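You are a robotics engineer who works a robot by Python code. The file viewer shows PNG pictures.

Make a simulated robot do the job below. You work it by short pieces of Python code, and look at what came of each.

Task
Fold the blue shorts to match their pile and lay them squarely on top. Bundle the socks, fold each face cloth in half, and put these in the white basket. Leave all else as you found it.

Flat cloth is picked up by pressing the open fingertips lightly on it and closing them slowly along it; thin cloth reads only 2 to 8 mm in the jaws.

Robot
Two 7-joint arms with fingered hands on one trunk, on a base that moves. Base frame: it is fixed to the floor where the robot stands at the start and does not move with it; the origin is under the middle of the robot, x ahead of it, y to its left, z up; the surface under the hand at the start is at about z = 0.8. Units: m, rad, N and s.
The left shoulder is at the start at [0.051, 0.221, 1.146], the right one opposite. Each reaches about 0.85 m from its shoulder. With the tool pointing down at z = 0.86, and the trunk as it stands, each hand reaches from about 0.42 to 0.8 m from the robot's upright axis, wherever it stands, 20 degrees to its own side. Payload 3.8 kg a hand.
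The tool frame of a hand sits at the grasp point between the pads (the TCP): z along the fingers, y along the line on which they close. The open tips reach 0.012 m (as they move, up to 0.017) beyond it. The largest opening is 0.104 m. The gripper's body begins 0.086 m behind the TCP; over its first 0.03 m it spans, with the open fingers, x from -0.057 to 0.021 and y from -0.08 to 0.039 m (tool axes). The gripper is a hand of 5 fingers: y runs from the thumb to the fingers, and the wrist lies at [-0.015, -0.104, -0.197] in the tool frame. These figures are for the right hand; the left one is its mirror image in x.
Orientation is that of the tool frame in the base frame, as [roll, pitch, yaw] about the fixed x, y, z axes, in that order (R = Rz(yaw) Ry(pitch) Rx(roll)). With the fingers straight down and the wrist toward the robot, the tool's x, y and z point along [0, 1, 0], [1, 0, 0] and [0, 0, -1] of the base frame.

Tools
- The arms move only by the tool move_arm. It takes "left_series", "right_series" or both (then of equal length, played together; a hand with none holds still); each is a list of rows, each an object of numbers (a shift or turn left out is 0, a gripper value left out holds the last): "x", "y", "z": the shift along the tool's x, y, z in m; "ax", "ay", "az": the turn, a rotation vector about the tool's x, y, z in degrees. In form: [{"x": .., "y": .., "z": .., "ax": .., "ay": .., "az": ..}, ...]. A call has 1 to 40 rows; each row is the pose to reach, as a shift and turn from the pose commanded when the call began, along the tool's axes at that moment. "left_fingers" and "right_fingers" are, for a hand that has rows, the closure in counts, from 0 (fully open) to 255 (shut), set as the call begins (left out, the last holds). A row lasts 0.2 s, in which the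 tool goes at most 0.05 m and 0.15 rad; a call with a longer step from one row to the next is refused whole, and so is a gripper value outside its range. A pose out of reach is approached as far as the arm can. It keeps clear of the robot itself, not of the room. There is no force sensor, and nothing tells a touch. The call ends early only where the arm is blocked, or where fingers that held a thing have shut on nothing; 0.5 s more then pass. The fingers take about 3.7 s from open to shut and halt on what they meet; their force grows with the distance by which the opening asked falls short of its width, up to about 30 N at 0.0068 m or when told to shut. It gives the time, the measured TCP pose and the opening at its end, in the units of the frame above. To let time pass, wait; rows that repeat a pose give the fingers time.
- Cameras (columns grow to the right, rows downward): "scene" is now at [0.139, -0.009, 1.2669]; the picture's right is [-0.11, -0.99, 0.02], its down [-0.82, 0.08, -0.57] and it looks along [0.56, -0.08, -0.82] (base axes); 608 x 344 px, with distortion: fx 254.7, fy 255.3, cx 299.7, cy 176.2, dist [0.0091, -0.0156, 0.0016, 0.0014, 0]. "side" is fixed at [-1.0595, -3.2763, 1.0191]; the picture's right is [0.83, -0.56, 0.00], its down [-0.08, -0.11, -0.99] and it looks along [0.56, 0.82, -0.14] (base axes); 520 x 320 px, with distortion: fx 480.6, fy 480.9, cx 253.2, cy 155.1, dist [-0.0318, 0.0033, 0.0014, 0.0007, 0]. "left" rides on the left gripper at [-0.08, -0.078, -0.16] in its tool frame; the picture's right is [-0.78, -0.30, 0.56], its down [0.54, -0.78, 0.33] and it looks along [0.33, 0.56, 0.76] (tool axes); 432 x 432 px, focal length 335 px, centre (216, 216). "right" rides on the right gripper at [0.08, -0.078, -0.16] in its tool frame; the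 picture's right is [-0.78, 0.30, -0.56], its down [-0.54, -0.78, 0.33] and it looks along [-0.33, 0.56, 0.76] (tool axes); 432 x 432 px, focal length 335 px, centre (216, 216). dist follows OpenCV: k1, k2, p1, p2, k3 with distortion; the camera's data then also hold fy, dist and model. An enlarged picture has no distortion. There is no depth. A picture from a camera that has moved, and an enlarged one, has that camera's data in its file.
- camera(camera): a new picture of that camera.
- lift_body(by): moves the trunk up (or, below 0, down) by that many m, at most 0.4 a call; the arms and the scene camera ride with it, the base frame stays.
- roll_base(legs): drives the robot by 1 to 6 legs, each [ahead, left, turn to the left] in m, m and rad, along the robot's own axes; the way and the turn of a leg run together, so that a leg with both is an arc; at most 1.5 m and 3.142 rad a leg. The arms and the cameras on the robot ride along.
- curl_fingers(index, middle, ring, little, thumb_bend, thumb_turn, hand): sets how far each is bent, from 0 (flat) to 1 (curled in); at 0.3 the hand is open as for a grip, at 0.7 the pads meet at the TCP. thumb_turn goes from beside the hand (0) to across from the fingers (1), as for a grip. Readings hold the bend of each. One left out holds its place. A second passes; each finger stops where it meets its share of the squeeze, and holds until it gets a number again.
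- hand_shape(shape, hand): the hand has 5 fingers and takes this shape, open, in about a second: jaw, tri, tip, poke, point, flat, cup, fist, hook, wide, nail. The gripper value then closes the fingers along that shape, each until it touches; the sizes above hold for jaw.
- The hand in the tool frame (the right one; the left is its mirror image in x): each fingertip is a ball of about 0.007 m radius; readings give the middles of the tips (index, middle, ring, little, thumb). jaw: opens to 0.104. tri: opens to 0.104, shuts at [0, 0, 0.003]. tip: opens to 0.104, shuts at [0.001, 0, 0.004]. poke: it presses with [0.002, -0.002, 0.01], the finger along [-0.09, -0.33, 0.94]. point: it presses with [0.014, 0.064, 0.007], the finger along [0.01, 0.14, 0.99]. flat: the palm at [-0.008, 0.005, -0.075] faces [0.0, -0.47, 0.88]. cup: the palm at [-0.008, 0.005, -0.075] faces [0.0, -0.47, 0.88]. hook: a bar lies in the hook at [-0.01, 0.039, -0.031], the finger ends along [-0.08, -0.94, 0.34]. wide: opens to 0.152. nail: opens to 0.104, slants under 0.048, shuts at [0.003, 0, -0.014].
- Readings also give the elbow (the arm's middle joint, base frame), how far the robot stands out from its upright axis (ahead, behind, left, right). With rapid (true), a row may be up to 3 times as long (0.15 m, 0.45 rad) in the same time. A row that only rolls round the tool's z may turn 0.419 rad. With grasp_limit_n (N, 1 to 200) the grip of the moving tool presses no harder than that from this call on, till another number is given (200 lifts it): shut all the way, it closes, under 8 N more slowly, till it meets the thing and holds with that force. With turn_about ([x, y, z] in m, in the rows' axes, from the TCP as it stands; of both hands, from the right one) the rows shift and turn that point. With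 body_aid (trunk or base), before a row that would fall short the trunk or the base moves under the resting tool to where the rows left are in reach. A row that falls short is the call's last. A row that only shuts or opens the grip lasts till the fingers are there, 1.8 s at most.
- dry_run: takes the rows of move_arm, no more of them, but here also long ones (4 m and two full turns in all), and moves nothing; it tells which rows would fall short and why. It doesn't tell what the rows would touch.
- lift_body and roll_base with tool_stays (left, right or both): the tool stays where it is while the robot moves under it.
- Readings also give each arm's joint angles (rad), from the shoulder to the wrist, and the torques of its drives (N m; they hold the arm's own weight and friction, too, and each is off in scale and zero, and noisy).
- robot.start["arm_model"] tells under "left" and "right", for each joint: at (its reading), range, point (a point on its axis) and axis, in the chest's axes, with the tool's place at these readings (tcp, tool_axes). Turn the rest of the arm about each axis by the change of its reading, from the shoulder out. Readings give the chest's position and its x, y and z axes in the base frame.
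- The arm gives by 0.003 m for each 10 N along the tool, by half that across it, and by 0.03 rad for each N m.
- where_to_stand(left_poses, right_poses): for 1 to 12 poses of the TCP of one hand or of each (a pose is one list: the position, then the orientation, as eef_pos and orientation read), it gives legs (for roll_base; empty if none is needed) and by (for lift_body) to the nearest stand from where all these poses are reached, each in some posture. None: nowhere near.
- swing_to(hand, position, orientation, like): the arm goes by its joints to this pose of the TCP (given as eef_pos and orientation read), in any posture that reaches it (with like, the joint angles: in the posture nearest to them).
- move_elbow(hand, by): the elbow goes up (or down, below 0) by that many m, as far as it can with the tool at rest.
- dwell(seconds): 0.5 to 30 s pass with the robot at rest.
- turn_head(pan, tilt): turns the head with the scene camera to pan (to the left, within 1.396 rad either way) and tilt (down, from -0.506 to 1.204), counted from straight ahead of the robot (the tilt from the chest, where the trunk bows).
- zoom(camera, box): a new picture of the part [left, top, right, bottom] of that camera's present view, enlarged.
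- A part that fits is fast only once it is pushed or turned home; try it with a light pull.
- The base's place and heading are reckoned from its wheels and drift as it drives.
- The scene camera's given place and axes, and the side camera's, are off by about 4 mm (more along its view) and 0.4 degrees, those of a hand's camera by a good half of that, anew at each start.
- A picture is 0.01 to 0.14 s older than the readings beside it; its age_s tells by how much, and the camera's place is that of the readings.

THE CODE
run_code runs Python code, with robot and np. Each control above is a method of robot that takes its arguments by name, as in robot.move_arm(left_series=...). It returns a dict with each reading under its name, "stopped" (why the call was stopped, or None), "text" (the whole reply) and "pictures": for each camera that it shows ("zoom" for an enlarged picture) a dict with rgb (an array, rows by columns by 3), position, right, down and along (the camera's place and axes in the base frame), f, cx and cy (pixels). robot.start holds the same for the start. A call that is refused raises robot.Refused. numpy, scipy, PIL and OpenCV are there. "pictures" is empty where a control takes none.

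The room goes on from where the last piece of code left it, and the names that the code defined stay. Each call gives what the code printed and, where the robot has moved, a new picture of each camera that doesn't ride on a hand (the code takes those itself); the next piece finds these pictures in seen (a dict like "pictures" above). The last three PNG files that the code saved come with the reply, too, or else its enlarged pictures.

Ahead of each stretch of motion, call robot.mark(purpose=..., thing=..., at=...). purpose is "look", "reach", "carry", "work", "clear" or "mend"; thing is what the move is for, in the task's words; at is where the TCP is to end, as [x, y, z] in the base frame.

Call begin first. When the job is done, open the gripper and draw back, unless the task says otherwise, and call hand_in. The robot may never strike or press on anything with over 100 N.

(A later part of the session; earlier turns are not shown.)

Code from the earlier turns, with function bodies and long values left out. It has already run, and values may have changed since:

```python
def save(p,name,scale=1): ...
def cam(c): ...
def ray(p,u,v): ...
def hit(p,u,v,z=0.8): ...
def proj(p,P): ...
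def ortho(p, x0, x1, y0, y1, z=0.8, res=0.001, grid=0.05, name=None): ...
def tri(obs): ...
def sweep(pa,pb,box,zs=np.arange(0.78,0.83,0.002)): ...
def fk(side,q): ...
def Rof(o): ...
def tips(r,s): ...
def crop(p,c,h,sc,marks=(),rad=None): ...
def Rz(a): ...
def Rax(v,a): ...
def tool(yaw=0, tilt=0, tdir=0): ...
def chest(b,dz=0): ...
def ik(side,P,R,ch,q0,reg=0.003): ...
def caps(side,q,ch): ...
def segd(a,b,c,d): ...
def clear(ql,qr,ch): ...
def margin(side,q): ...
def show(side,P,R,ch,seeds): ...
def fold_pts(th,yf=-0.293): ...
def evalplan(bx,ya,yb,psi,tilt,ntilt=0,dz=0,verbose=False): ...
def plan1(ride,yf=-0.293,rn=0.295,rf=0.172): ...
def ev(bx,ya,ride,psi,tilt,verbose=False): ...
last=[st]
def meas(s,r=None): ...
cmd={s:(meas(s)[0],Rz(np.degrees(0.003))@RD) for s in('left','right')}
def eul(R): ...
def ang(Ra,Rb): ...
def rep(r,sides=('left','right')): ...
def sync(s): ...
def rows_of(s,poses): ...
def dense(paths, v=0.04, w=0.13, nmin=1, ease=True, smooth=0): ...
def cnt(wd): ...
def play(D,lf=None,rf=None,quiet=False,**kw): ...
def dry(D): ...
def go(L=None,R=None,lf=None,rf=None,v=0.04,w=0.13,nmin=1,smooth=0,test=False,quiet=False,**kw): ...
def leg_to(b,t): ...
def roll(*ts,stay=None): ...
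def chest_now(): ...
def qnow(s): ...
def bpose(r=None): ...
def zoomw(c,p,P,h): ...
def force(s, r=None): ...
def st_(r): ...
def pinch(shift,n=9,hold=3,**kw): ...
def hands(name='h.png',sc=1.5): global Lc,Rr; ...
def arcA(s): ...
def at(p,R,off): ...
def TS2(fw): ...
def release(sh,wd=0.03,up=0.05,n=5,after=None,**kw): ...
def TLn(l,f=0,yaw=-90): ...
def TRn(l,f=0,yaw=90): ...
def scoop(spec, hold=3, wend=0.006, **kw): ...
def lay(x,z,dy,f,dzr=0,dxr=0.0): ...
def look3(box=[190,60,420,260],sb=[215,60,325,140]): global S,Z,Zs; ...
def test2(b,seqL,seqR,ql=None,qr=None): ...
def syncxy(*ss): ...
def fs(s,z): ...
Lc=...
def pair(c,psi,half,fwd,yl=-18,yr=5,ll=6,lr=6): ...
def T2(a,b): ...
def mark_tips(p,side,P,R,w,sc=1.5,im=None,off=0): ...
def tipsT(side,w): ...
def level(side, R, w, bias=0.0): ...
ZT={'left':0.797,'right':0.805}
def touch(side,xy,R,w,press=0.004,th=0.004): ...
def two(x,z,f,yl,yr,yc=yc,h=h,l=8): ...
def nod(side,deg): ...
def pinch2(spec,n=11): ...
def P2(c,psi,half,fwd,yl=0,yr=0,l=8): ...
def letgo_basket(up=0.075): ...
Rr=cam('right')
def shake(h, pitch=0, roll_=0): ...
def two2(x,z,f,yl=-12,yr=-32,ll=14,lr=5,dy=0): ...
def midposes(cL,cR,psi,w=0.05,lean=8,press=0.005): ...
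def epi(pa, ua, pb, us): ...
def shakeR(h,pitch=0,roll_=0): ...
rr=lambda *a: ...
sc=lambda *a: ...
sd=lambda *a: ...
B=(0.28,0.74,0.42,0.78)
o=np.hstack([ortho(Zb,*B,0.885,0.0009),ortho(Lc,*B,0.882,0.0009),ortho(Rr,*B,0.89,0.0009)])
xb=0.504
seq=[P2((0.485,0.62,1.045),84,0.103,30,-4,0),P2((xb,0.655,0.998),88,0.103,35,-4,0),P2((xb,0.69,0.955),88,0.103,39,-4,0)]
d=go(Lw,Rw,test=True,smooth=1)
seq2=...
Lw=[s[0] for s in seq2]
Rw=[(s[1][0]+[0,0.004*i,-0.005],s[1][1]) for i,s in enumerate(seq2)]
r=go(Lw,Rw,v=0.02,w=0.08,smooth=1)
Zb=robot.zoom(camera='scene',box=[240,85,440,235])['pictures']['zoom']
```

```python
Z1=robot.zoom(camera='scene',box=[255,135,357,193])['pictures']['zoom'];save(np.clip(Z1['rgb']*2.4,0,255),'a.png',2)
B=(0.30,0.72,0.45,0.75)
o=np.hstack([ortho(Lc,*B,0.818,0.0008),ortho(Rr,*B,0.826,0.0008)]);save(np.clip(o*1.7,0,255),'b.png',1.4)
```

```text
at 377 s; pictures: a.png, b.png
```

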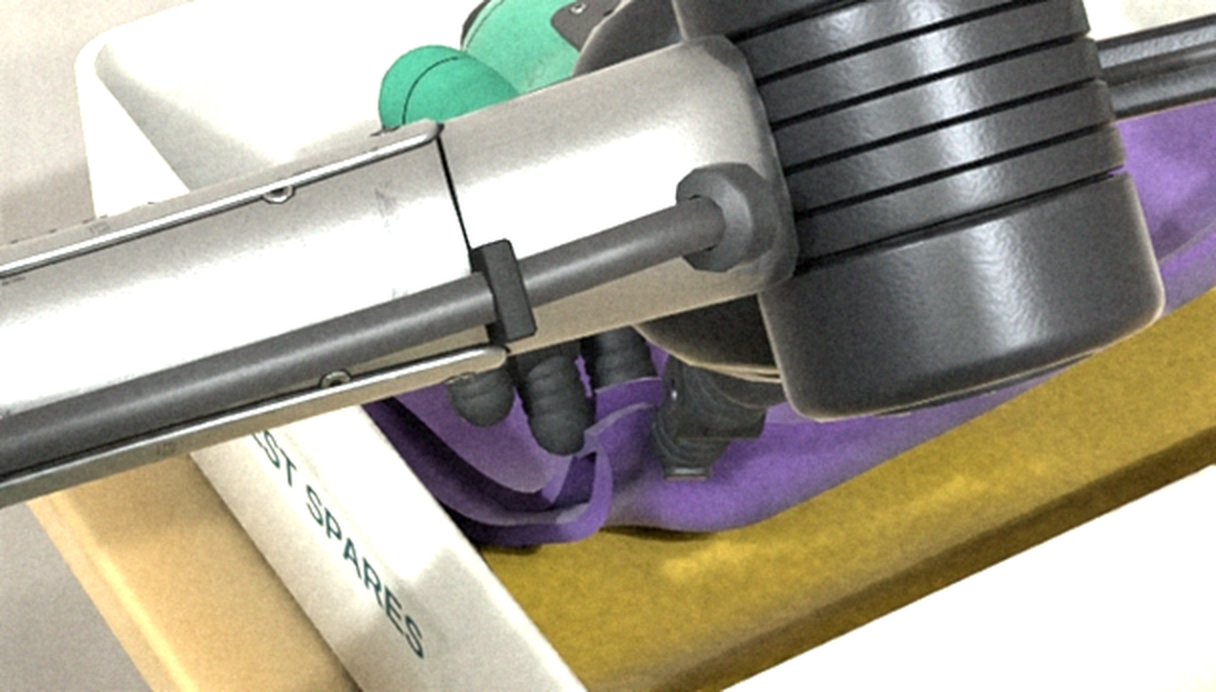

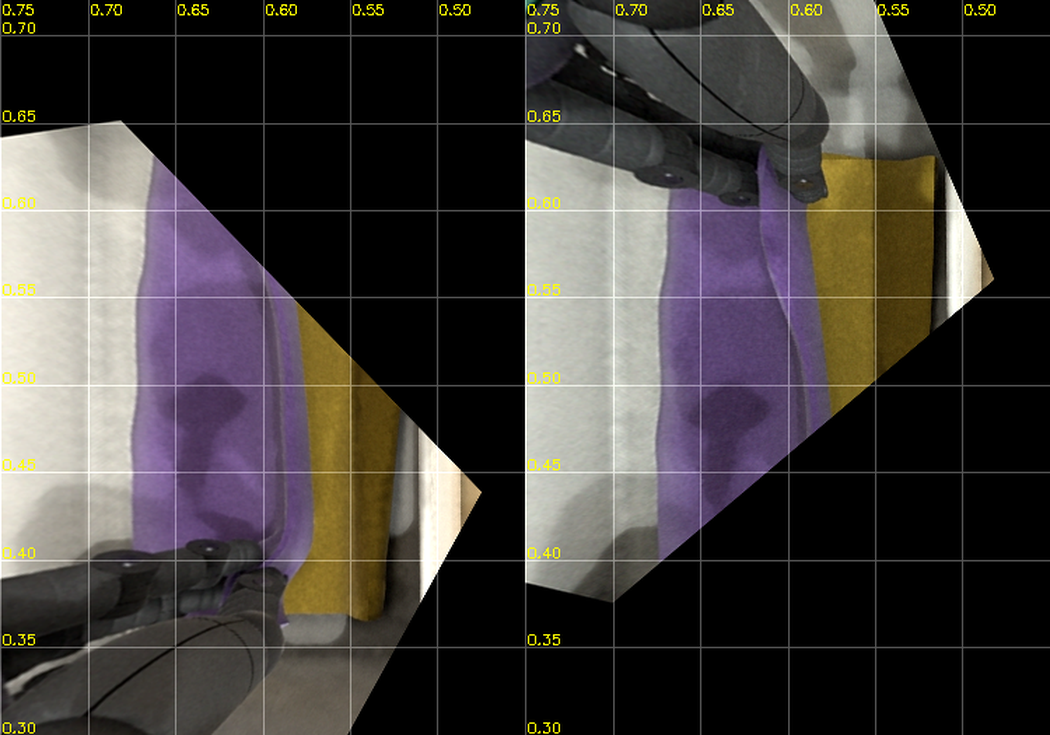

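```python
robot.mark(purpose='carry',thing='purple face cloth',at=(cmd['left'][0]+[0,-0.016,0]).tolist())
go([(cmd['left'][0]+[0,-0.016,0],cmd['left'][1])],[(cmd['right'][0]+[0,-0.016,0],cmd['right'][1])],v=0.009,quiet=True)
def leave_basket(aL,aR,wl=0.05,wr=0.05):
    D=letgo_basket(0.065);keep=dict(cmd)
    for s in cmd: cmd[s]=D[s][-2]
    D2=dense({'left':[aL],'right':[aR]},v=0.03,w=0.12);cmd.update(keep)
    D={s:D[s][:-1]+D2[s] for s in D}
    for s in D:
        P=np.array([p for p,_ in D[s]]);Q=P.copy();Q[5:-1]=0.25*P[4:-2]+0.5*P[5:-1]+0.25*P[6:];D[s]=[(Q[i],D[s][i][1]) for i in range(len(P))]
    d=dry(D)
    if 'every row is in reach' in d['text']: return play(D,lf=cnt(wl),rf=cnt(wr))
robot.mark(purpose='clear',thing='purple face cloth',at=[0.36,0.52,0.98])
r=leave_basket((np.array([0.36,0.52,0.98]),tool(52,12,52)),(np.array([0.63,0.47,0.98]),tool(100,15,70)))
hands();Zb=robot.zoom(camera='scene',box=[240,85,440,235])['pictures']['zoom'];save(np.clip(Zb['rgb']*1.5,0,255),'a.png',2)
save(np.clip(np.hstack([Lc['rgb'],Rr['rgb']])*1.6,0,255),'h.png',1.5)
B=(0.30,0.72,0.45,0.75)
o=np.hstack([ortho(Zb,*B,0.82,0.0008),ortho(Lc,*B,0.818,0.0008),ortho(Rr,*B,0.826,0.0008)]);save(np.clip(o*1.6,0,255),'b.png',1.2)
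```

```text
12 rows: every row is in reach
left fingertips at the last pose, as now bent (base frame): [[0.369, 0.517, 0.977], [0.358, 0.533, 0.977], [0.339, 0.535, 0.98], [0.327, 0.544, 0.992], [0.354, 0.515, 0.976]]
right fingertips at the last pose, as now bent (base frame): [[0.624, 0.475, 0.975], [0.643, 0.477, 0.977], [0.658, 0.475, 0.982], [0.672, 0.475, 0.997], [0.631, 0.46, 0.972]]
t 380.3 stopped None base [0.083 0.075 1.048] chest z 1.1511
  L [0.361 0.519 0.981] err mm [ 1.2 -1.2  0.5] rot 0.007 w 0.0495 q [ 1.39  0.46 -1.23  1.98  0.56 -1.56  1.19] elb [-0.043  0.509  1.067]
  R [0.63  0.47  0.979] err mm [ 0.5  0.3 -0.8] rot 0.005 w 0.0495 q [ 1.49  1.17 -1.28  1.63  1.63 -0.78 -0.35] elb [0.593 0.    1.123]
at 380 s; pictures: scene, side, a.png, h.png, b.png
```

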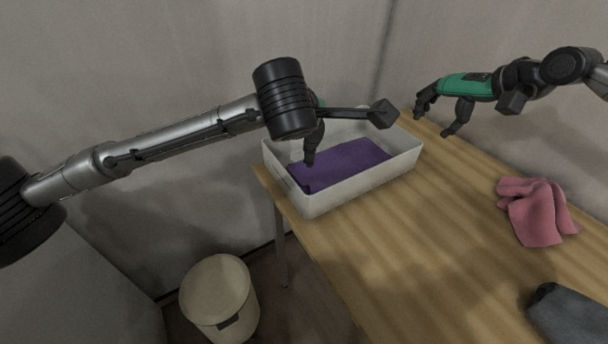

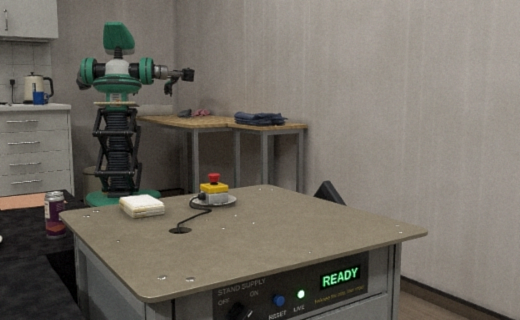

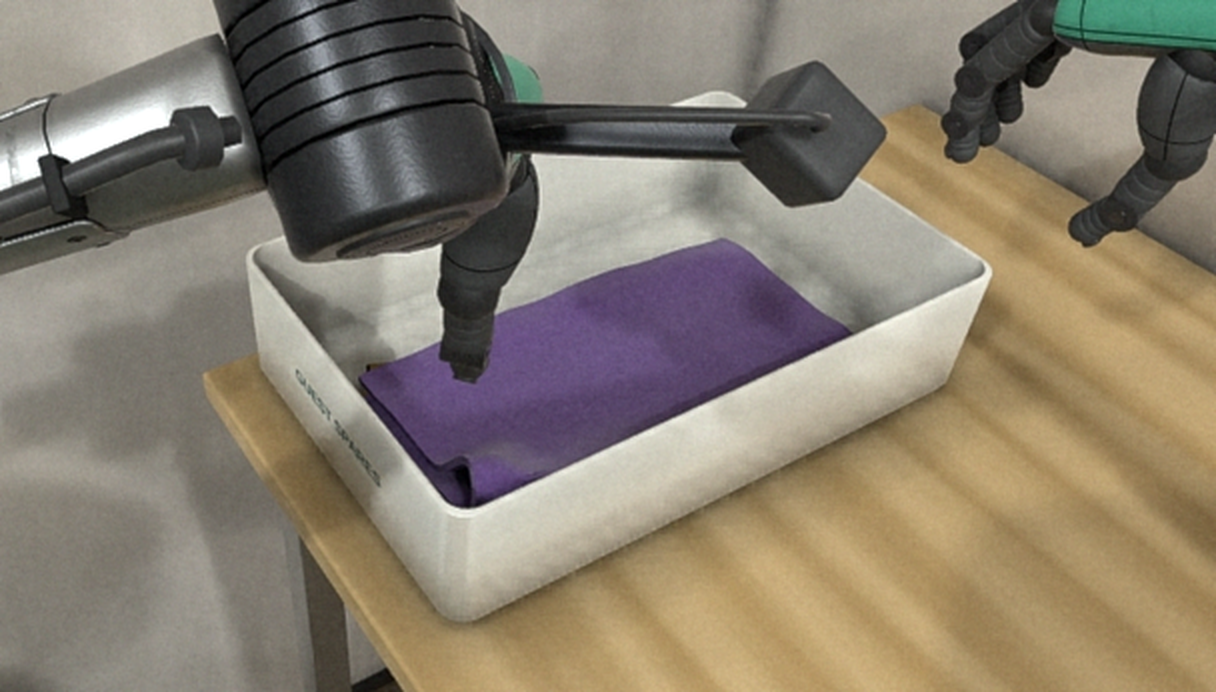

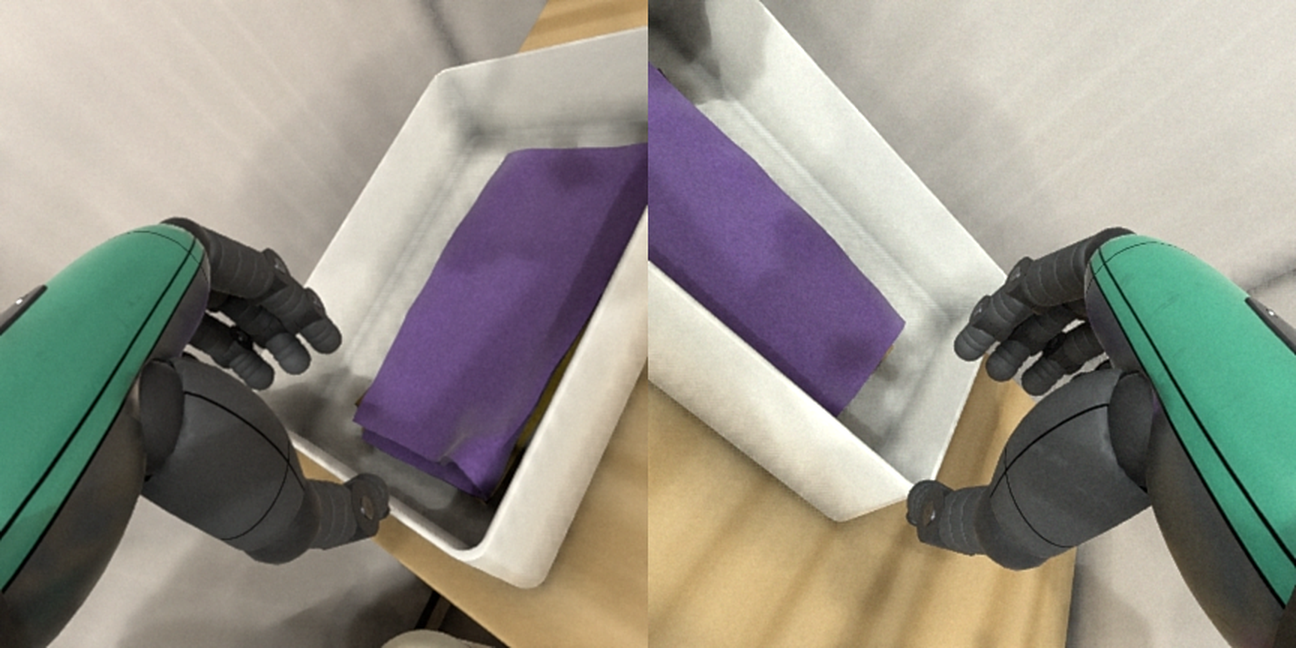

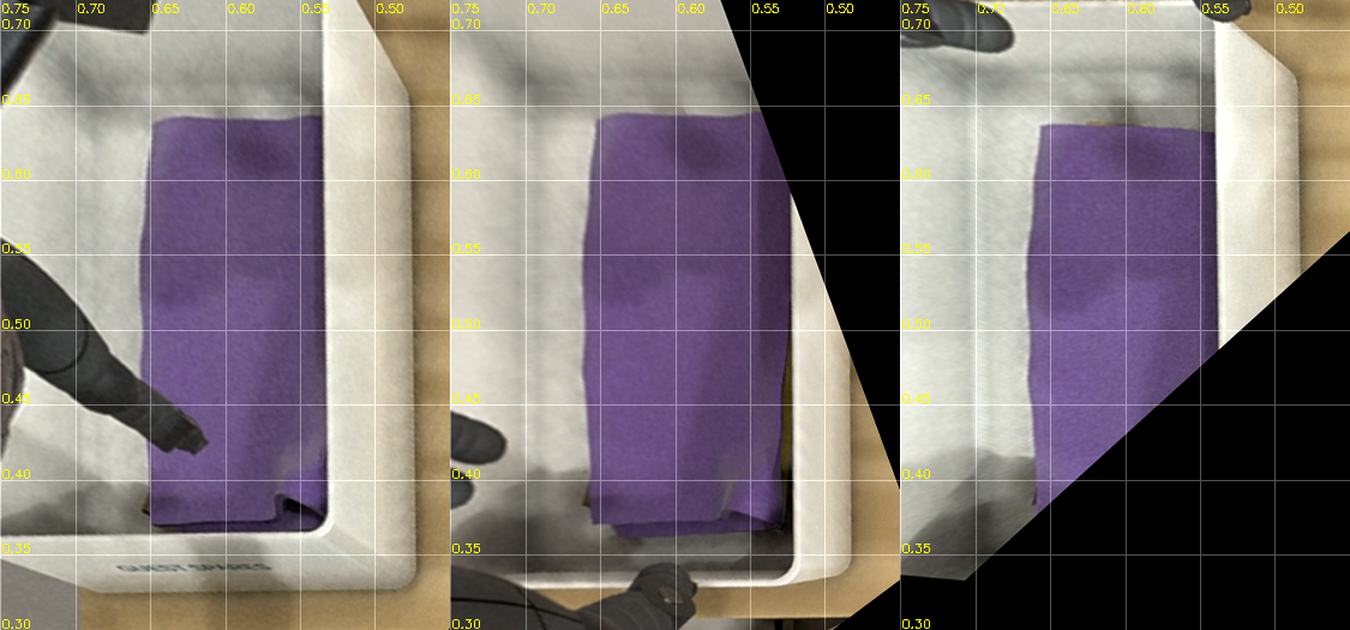

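```python
b1=(0.075,0.05,27)
RLk=level('left',tool(-12,8,-12),0.04,0.004);RRk=level('right',tool(98,22,8),0.04,0.004)
pLk=np.array([0.712,0.212,0.81]);pRk=np.array([0.834,0.168,0.82])
test2(b1,[(pLk,RLk),(pLk+[-0.02,0.01,0.06],RLk)],[(pRk,RRk),(pRk+[-0.015,-0.02,0.07],RRk)],np.array(last[0]['left_joint angles']),np.array(last[0]['right_joint angles']))
robot.mark(purpose='reach',thing='pink face cloth',at=pLk.tolist())
r=roll(b1)
Lw=[(pLk+[-0.025,0.012,0.07],RLk)];Rw=[(pRk+[-0.015,-0.02,0.07],RRk)]
d=go(Lw+[(pLk,RLk)],Rw+[(pRk,RRk)],test=True)
Zp3=robot.zoom(camera='scene',box=[300,105,410,195])['pictures']['zoom'];save(np.clip(Zp3['rgb']*1.4,0,255),'a.png',2)
hands()
```

```text
(0.075, 0.05, 27) L [ 1.34 -0.07 -1.39  0.8   0.98 -0.73  0.27] 0.0 R [ 1.34  0.48 -1.17  0.56  1.98 -0.88 -1.64] 0.0 [0.057 0.157]
   (0.075, 0.05, 27) L [ 1.41  0.08 -1.36  1.09  0.96 -0.87  0.38] 0.0 R [ 1.4   0.71 -1.22  0.95  1.91 -0.89 -1.38] 0.0 [0.077 0.181]
t 382.4 stopped None base [0.075 0.052 0.449] chest z 1.151
  L [0.555 0.262 0.98 ] err mm [ 0.6 -1.7  0.4] rot 0.010 w 0.0495 q [ 1.39  0.46 -1.23  1.98  0.56 -1.56  1.19] elb [0.216 0.481 1.067]
  R [0.75  0.07  0.979] err mm [ 0.7  0.  -1.3] rot 0.005 w 0.0495 q [ 1.49  1.17 -1.28  1.63  1.63 -0.78 -0.35] elb [ 0.454 -0.297  1.122]
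8 rows: every row is in reach
left fingertips at the last pose, as now bent (base frame): [[0.743, 0.197, 0.81], [0.747, 0.214, 0.81], [0.75, 0.23, 0.814], [0.755, 0.245, 0.826], [0.681, 0.216, 0.805]]
right fingertips at the last pose, as now bent (base frame): [[0.826, 0.199, 0.818], [0.842, 0.2, 0.824], [0.856, 0.202, 0.834], [0.865, 0.202, 0.851], [0.84, 0.136, 0.812]]
at 382 s; pictures: scene, side, a.png, h.png
```

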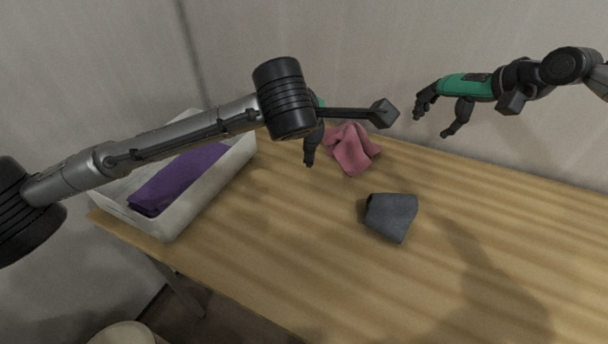

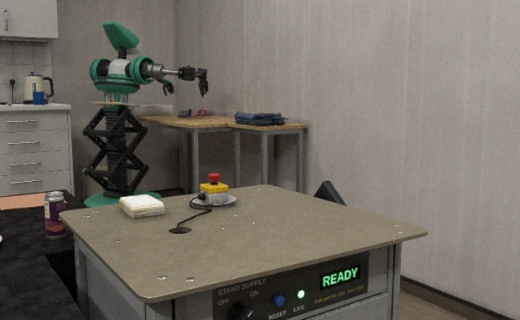

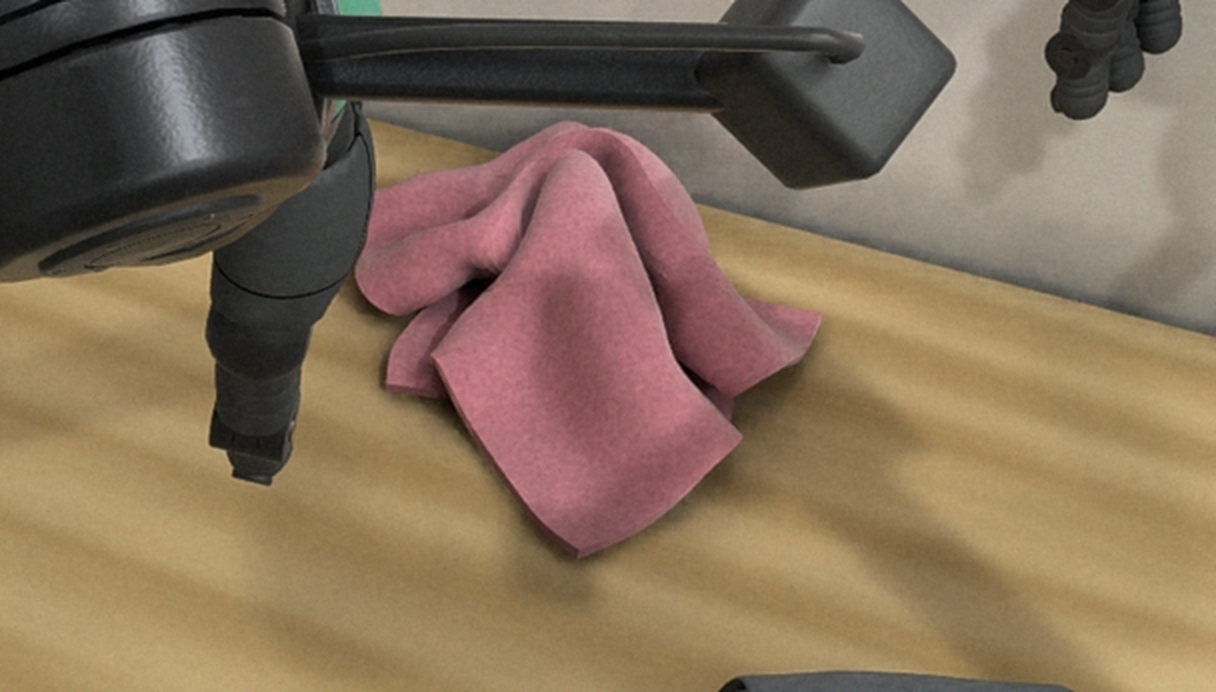

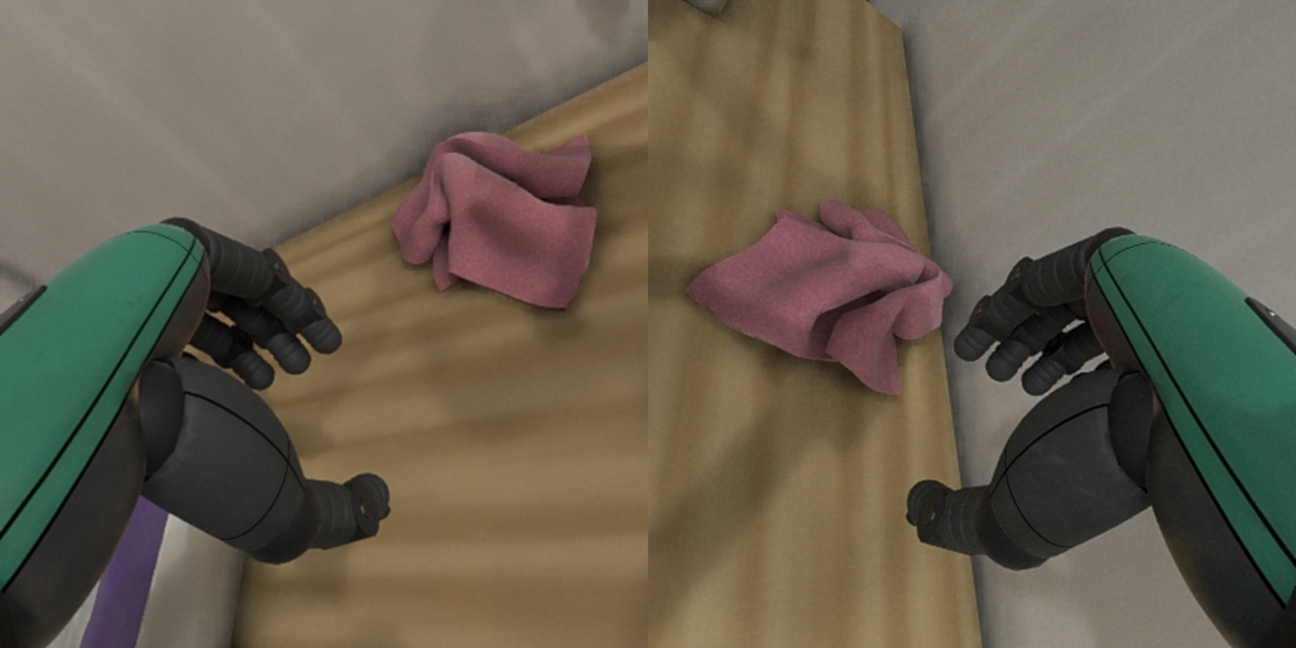

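```python
Zl=robot.zoom(camera='left',box=[250,70,410,230])['pictures']['zoom'];Zr=robot.zoom(camera='right',box=[20,100,210,290])['pictures']['zoom']
save(np.clip(Zl['rgb']*1.7,0,255),'a.png',2);save(np.clip(Zr['rgb']*1.9,0,255),'b.png',2)
for n,a_,b_ in [('N',(567,309),(686,291)),('R',(586,134),(899,395)),('kinkR',(596,208),(800,357)),('kinkL',(449,270),(778,212)),('lobeR',(578,198),(829,352))]:
    print(n,T2(a_,b_))
B=(0.65,0.92,0.10,0.37)
o=np.hstack([ortho(Lc,*B,0.803,0.0005),ortho(Rr,*B,0.815,0.0005)]);save(np.clip(o*1.6,0,255),'c.png',1.2)
```

```text
N (array([0.694, 0.201, 0.807]), 0.0026)
R (array([0.855, 0.156, 0.81 ]), 0.0036)
kinkR (array([0.765, 0.166, 0.818]), 0.0036)
kinkL (array([0.74 , 0.271, 0.834]), 0.0007)
lobeR (array([0.788, 0.176, 0.814]), 0.0055)
at 382 s; pictures: a.png, b.png, c.png
```

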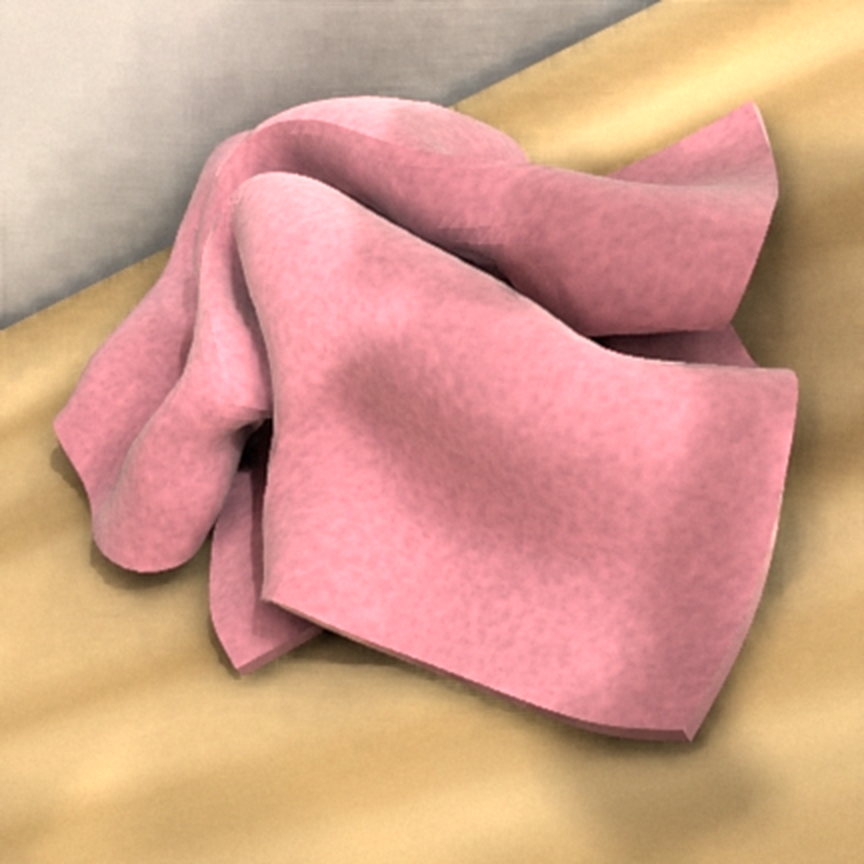

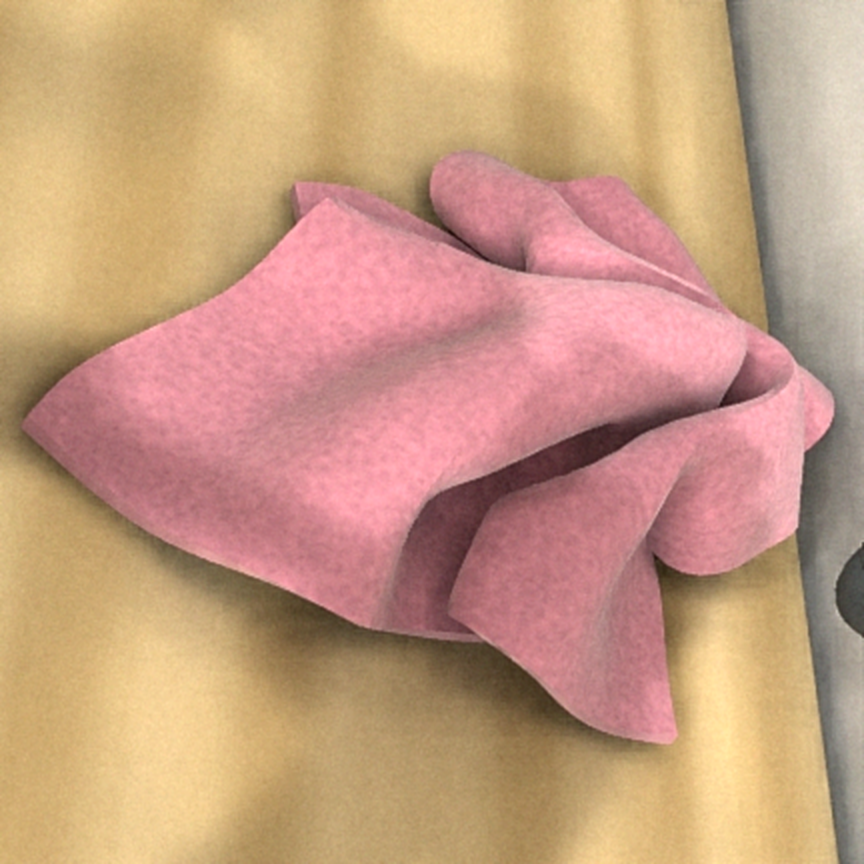

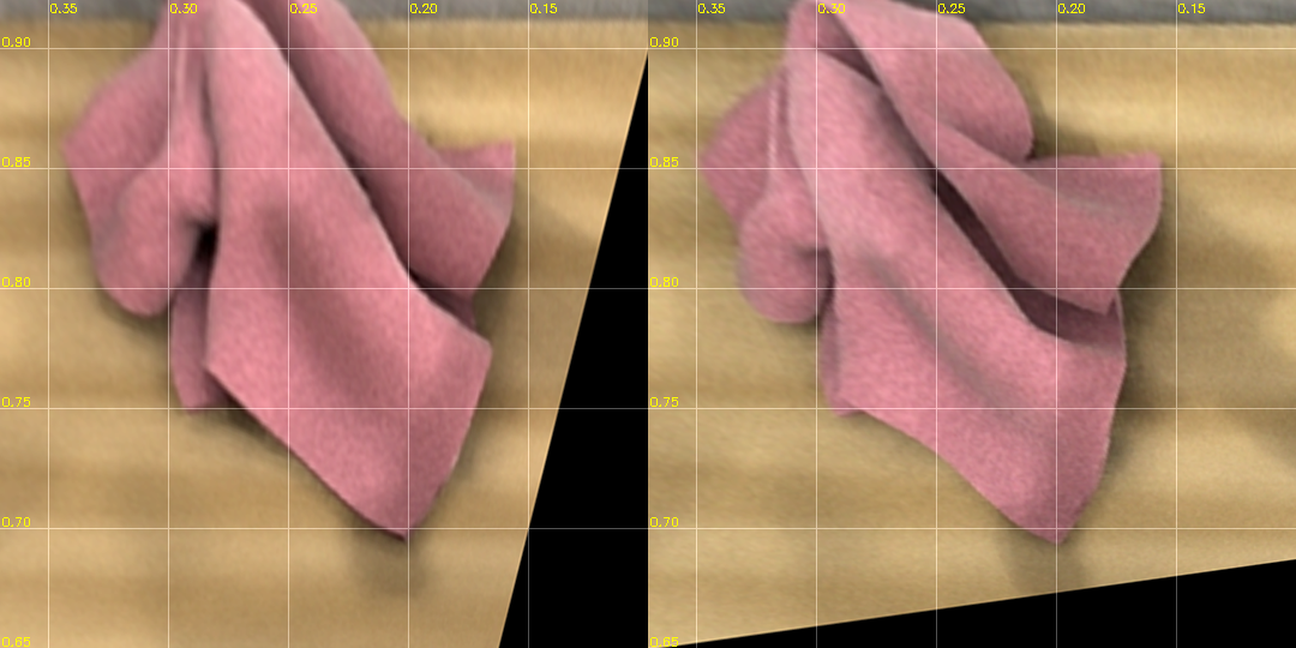

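```python
h2=lambda *a:np.array(a)/2.0
outR=[h2(24,427),h2(65,378),h2(110,347),h2(170,320),h2(225,290),h2(270,250),h2(330,199)]
for u in [(688,731),(620,726),(560,712),(500,690),(430,661),(350,630),(270,598)]:
    b_=epi(Zl,h2(*u),Zr,outR);print('L edge',u,b_[0],round(b_[1],4))
outR=[h2(450,605),h2(500,647),h2(560,705),h2(600,730),h2(660,742),h2(675,738)]
for u in [(730,325),(755,255),(778,195),(770,140),(755,103)]:
    b_=epi(Zl,h2(*u),Zr,outR);print('R edge',u,b_[0],round(b_[1],4))
outS=[h2(735,398),h2(765,377),h2(800,360),h2(812,340),h2(822,312)]
for u in [(450,605),(500,647),(560,705),(600,730),(672,740)]:
    b_=epi(Zr,h2(*u),Zp3,outS);print('R edge(scene)',u,b_[0],round(b_[1],4))
bb=np.r_[bpose()[:2],np.degrees(bpose()[2])]
def edgepose(side,thumb_xy,R,w,press=0.002):
    T=tipsT(side,w)@R.T;P=np.r_[thumb_xy,ZT[side]+0.007-press]-T[3];return P,R
for yw,tl in [(-25,12),(-25,18),(-30,20)]:
    RLk=level('left',tool(yw,tl,yw+90),0.035,0.006);eL=edgepose('left',(0.709,0.238),RLk,0.035)
    RRk=level('right',tool(80,20,-10),0.03,0.005);eR=edgepose('right',(0.826,0.148),RRk,0.03)
    test2(bb,[eL],[eR],np.array(last[0]['left_joint angles']),np.array(last[0]['right_joint angles']))
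print(tipsT('left',0.035)@eL[1].T+eL[0]);print(tipsT('right',0.03)@eR[1].T+eR[0])
```

```text
L edge (688, 731) [0.694 0.201 0.808] 0.0022
L edge (620, 726) [0.7   0.212 0.804] 0.0001
L edge (560, 712) [0.706 0.222 0.807] 0.0001
L edge (500, 690) [0.714 0.232 0.809] 0.0001
L edge (430, 661) [0.727 0.245 0.81 ] 0.0
L edge (350, 630) [0.738 0.26  0.815] 0.0001
L edge (270, 598) [0.748 0.275 0.823] 0.0001
R edge (730, 325) [0.783 0.175 0.82 ] 0.0044
R edge (755, 255) [0.773 0.164 0.841] 0.0014
R edge (778, 195) [0.773 0.156 0.852] 0.0
R edge (770, 140) [0.826 0.155 0.82 ] 0.0
R edge (755, 103) [0.843 0.155 0.816] 0.0
R edge(scene) (450, 605) [0.758 0.149 0.869] 0.0001
R edge(scene) (500, 647) [0.778 0.15  0.855] 0.0
R edge(scene) (560, 705) [0.809 0.152 0.832] 0.0001
R edge(scene) (600, 730) [0.828 0.153 0.821] 0.0
R edge(scene) (672, 740) [0.857 0.157 0.808] 0.0043
   [ 0.075  0.052 25.74 ] L [ 1.38 -0.03 -1.5   0.81  1.02 -0.58  0.06] 0.0 R [ 1.31  0.6  -1.3   0.9   1.74 -0.57 -1.03] 0.0 [0.043 0.164]
   [ 0.075  0.052 25.74 ] L [ 1.38 -0.01 -1.55  0.88  0.78 -0.59  0.26] 0.0 R [ 1.31  0.6  -1.3   0.9   1.74 -0.57 -1.03] 0.0 [0.043 0.165]
   [ 0.075  0.052 25.74 ] L [ 1.39  0.01 -1.59  0.9   0.85 -0.54  0.17] 0.0 R [ 1.31  0.6  -1.3   0.9   1.74 -0.57 -1.03] 0.0 [0.042 0.168]
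[[0.749 0.209 0.808]
 [0.756 0.223 0.814]
 [0.762 0.236 0.822]
 [0.709 0.238 0.802]]
[[0.828 0.193 0.815]
 [0.844 0.189 0.821]
 [0.858 0.185 0.829]
 [0.826 0.148 0.81 ]]
at 382 s; pictures: none, as the robot has not moved
```

```python
RLk=level('left',tool(-28,15,62),0.035,0.004);eL=edgepose('left',(0.705,0.236),RLk,0.035,0.0025)
RRk=level('right',tool(82,20,-8),0.031,0.007);eR=edgepose('right',(0.827,0.143),RRk,0.031,0.001)
Lw=[(eL[0]+[-0.025,0.012,0.07],RLk),(eL[0]+[-0.004,0.002,0.025],RLk),eL];Rw=[(eR[0]+[-0.015,-0.02,0.07],RRk),(eR[0]+[-0.002,-0.003,0.025],RRk),eR]
d=go(Lw,Rw,test=True,smooth=1)
if 'every row is in reach' in d['text']:
    robot.mark(purpose='reach',thing='pink face cloth',at=eL[0].tolist())
    r=go(Lw,Rw,lf=cnt(0.035),rf=cnt(0.031),v=0.025,smooth=1);st_(r)
    hands();save(np.clip(np.hstack([Lc['rgb'],Rr['rgb']])*1.6,0,255),'h.png',1.6)
```

```text
10 rows: every row is in reach
left fingertips at the last pose, as now bent (base frame): [[0.753, 0.202, 0.807], [0.761, 0.217, 0.812], [0.767, 0.231, 0.82], [0.773, 0.241, 0.835], [0.699, 0.237, 0.801]]
right fingertips at the last pose, as now bent (base frame): [[0.83, 0.197, 0.819], [0.846, 0.193, 0.825], [0.86, 0.19, 0.835], [0.869, 0.186, 0.851], [0.826, 0.132, 0.808]]
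t 385.5 stopped None base [0.073 0.05  0.45 ] chest z 1.1508
  L [0.725 0.222 0.811] err mm [-0.7 -2.5  3.8] rot 0.015 w 0.0347 q [ 1.37 -0.03 -1.47  0.83  0.96 -0.63  0.04] elb [0.289 0.356 1.049]
  R [0.828 0.165 0.823] err mm [-0.7  0.8  4. ] rot 0.003 w 0.033 q [ 1.26  0.61 -1.19  0.9   1.78 -0.61 -1.15] elb [ 0.49  -0.155  1.043]
    left z 0.8114 dz 3.8 Fz -21.2 w 0.0347 tq [15.06, -2.31, 3.89, 1.86, 0.04, 0.58, 0.06] tipz [0.81  0.813 0.805]
    right z 0.8227 dz 4.0 Fz -15.3 w 0.033 tq [12.89, 2.22, 2.28, 2.0, 0.12, 0.13, 0.09] tipz [0.822 0.828 0.815]
at 385 s; pictures: scene, side, h.png
```

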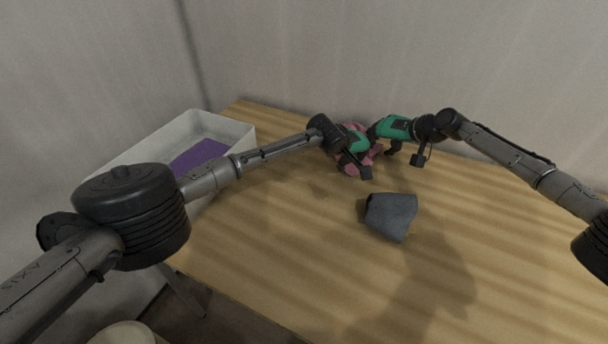

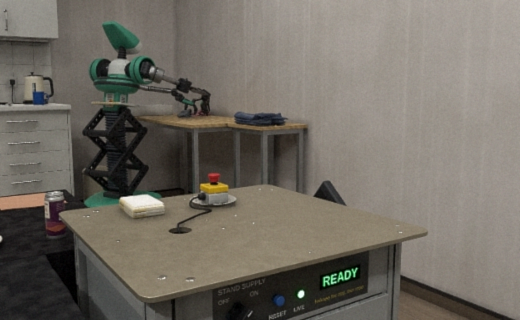

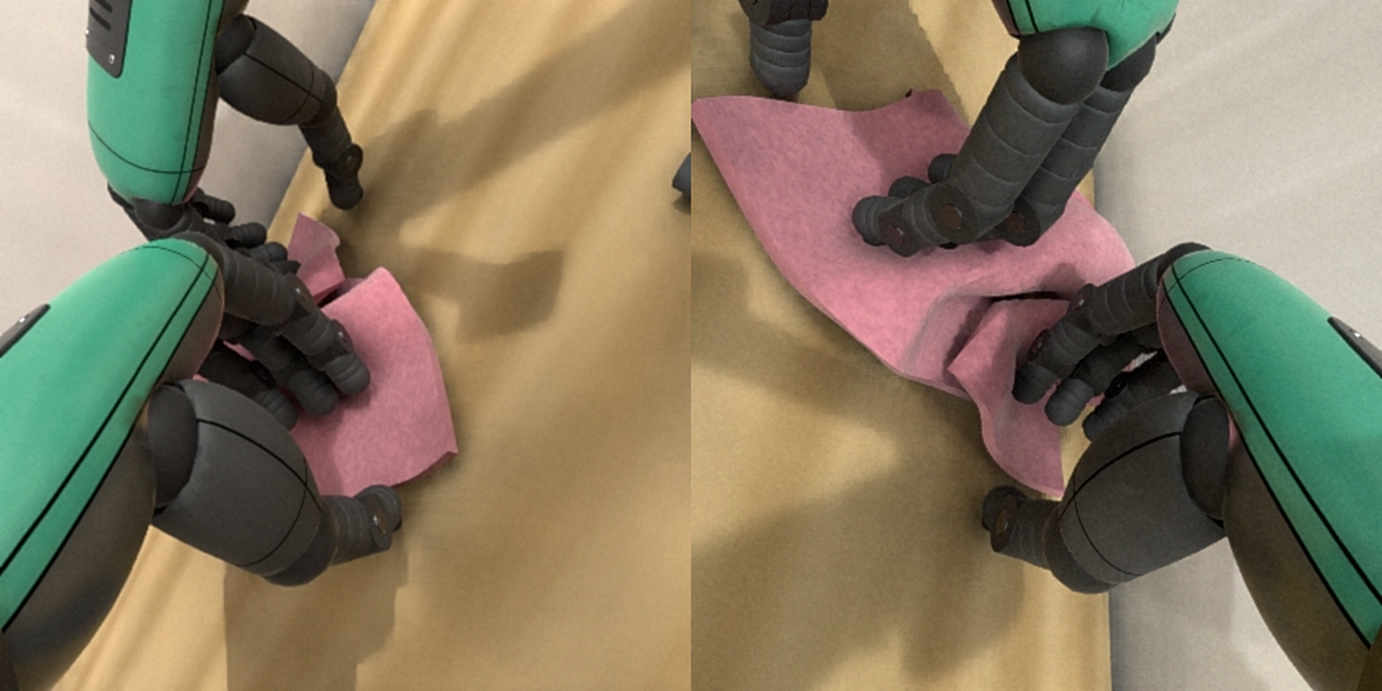

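```python
robot.mark(purpose='work',thing='pink face cloth',at=eL[0].tolist())
r=pinch2({'left':(2.0,0.0),'right':(1.0,0.0005)},n=9)
hands();save(np.clip(np.hstack([Lc['rgb'],Rr['rgb']])*1.6,0,255),'h.png',1.6)
```

```text
left z 0.8114 dz 3.8 Fz -21.8 w 0.0 tq [15.37, -1.41, 4.13, 1.71, -0.05, 0.25, 0.04] tipz [0.806 0.811 0.806]
    right z 0.8209 dz 1.7 Fz -17.8 w 0.0 tq [14.76, 2.82, 3.23, 2.03, 0.11, -0.07, 0.08] tipz [0.816 0.823 0.824]
left [[-0.0061, 0.0057, 0.0047], [0.0111, 0.0025, 0.0032], [0.0283, -0.0007, 0.0001], [0.043, 0.0024, -0.0119], [0.0005, -0.0091, 0.0043]] [0.69, 0.71, 0.72, 0.72, 0.7, 1.0]
right [[0.0074, 0.0039, 0.004], [-0.0111, -0.0056, 0.0007], [-0.0278, -0.0001, -0.0003], [-0.0435, 0.0017, -0.0118], [-0.0006, 0.0065, -0.0019]] [0.7, 0.73, 0.72, 0.72, 0.77, 1.0]
at 388 s; pictures: scene, side, h.png
```

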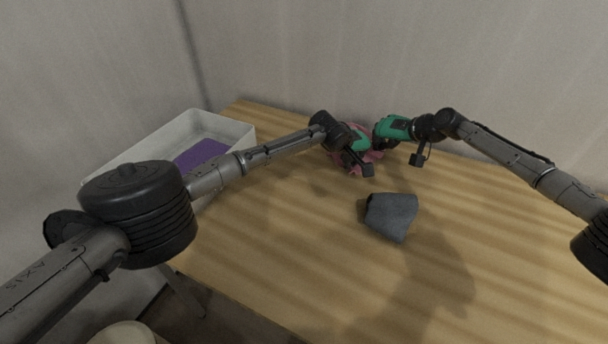

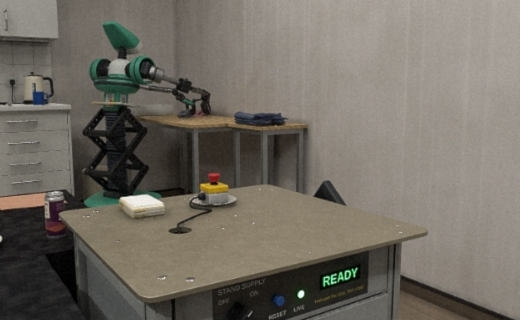

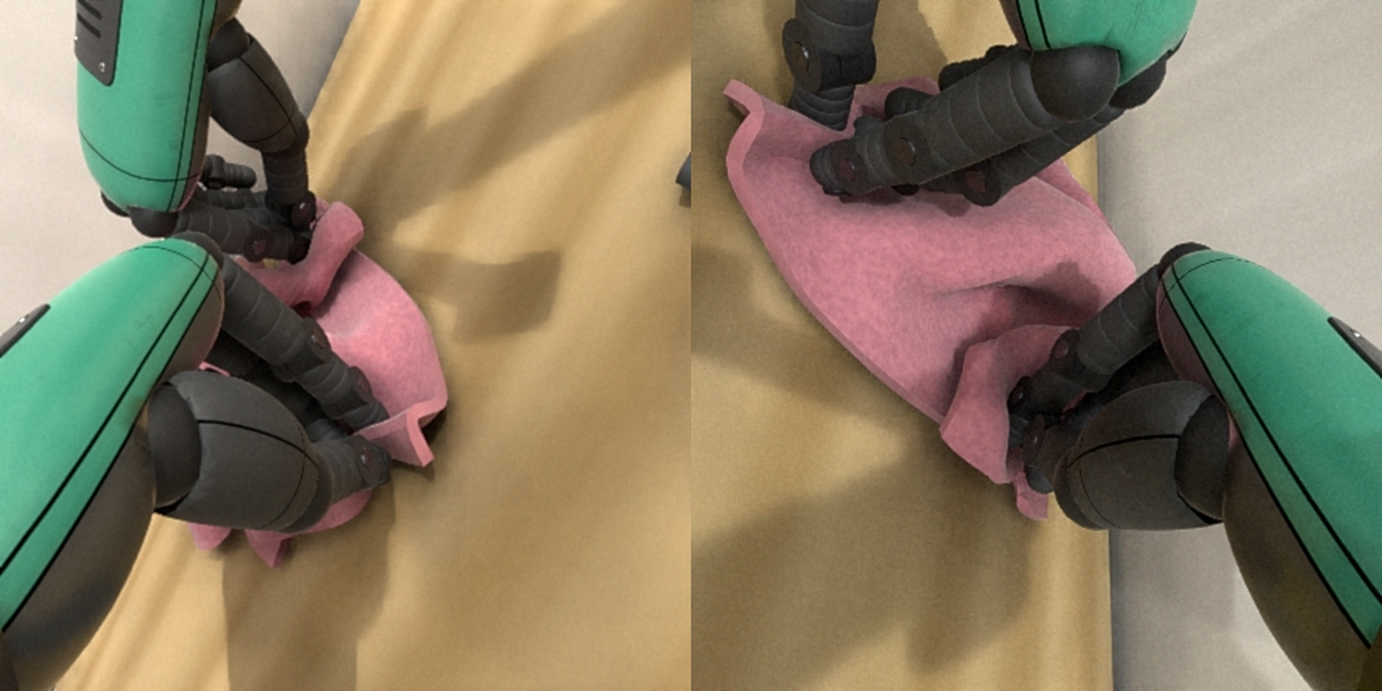

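```python
Lw=[(cmd['left'][0]+[-0.025,0.01,0.05],cmd['left'][1])];Rw=[(cmd['right'][0]+[-0.008,-0.01,0.05],cmd['right'][1])]
r=go(Lw,Rw,v=0.02)
for s in cmd: print(s,r[s+'_fingertips'])
hands();save(np.clip(np.hstack([Lc['rgb'],Rr['rgb']])*1.6,0,255),'h.png',1.6)
Zs=robot.zoom(camera='side',box=[150,80,237,133])['pictures']['zoom'];save(np.clip(Zs['rgb']*1.6,0,255),'s.png',2.5)
```

```text
t 391.8 stopped None base [0.075 0.051 0.45 ] chest z 1.1511
  L [0.702 0.232 0.858] err mm [ 1.3 -2.1  0.6] rot 0.009 w 0.0 q [ 1.43  0.11 -1.45  1.09  0.94 -0.79  0.11] elb [0.278 0.397 1.067]
  R [0.822 0.154 0.869] err mm [ 1.3 -0.3  0.2] rot 0.008 w 0.0 q [ 1.35  0.73 -1.26  1.07  1.74 -0.64 -0.98] elb [ 0.494 -0.185  1.069]
left [[-0.0063, 0.0055, 0.0052], [0.0117, 0.0024, 0.0046], [0.0283, -0.0007, 0.0001], [0.043, 0.0024, -0.0119], [-0.0004, -0.008, 0.0048]]
right [[0.0102, 0.0034, 0.005], [-0.0103, -0.0092, -0.004], [-0.0282, 0.004, -0.0006], [-0.0431, 0.006, -0.0125], [0.0004, 0.0045, -0.0035]]
at 392 s; pictures: scene, side, h.png, s.png
```

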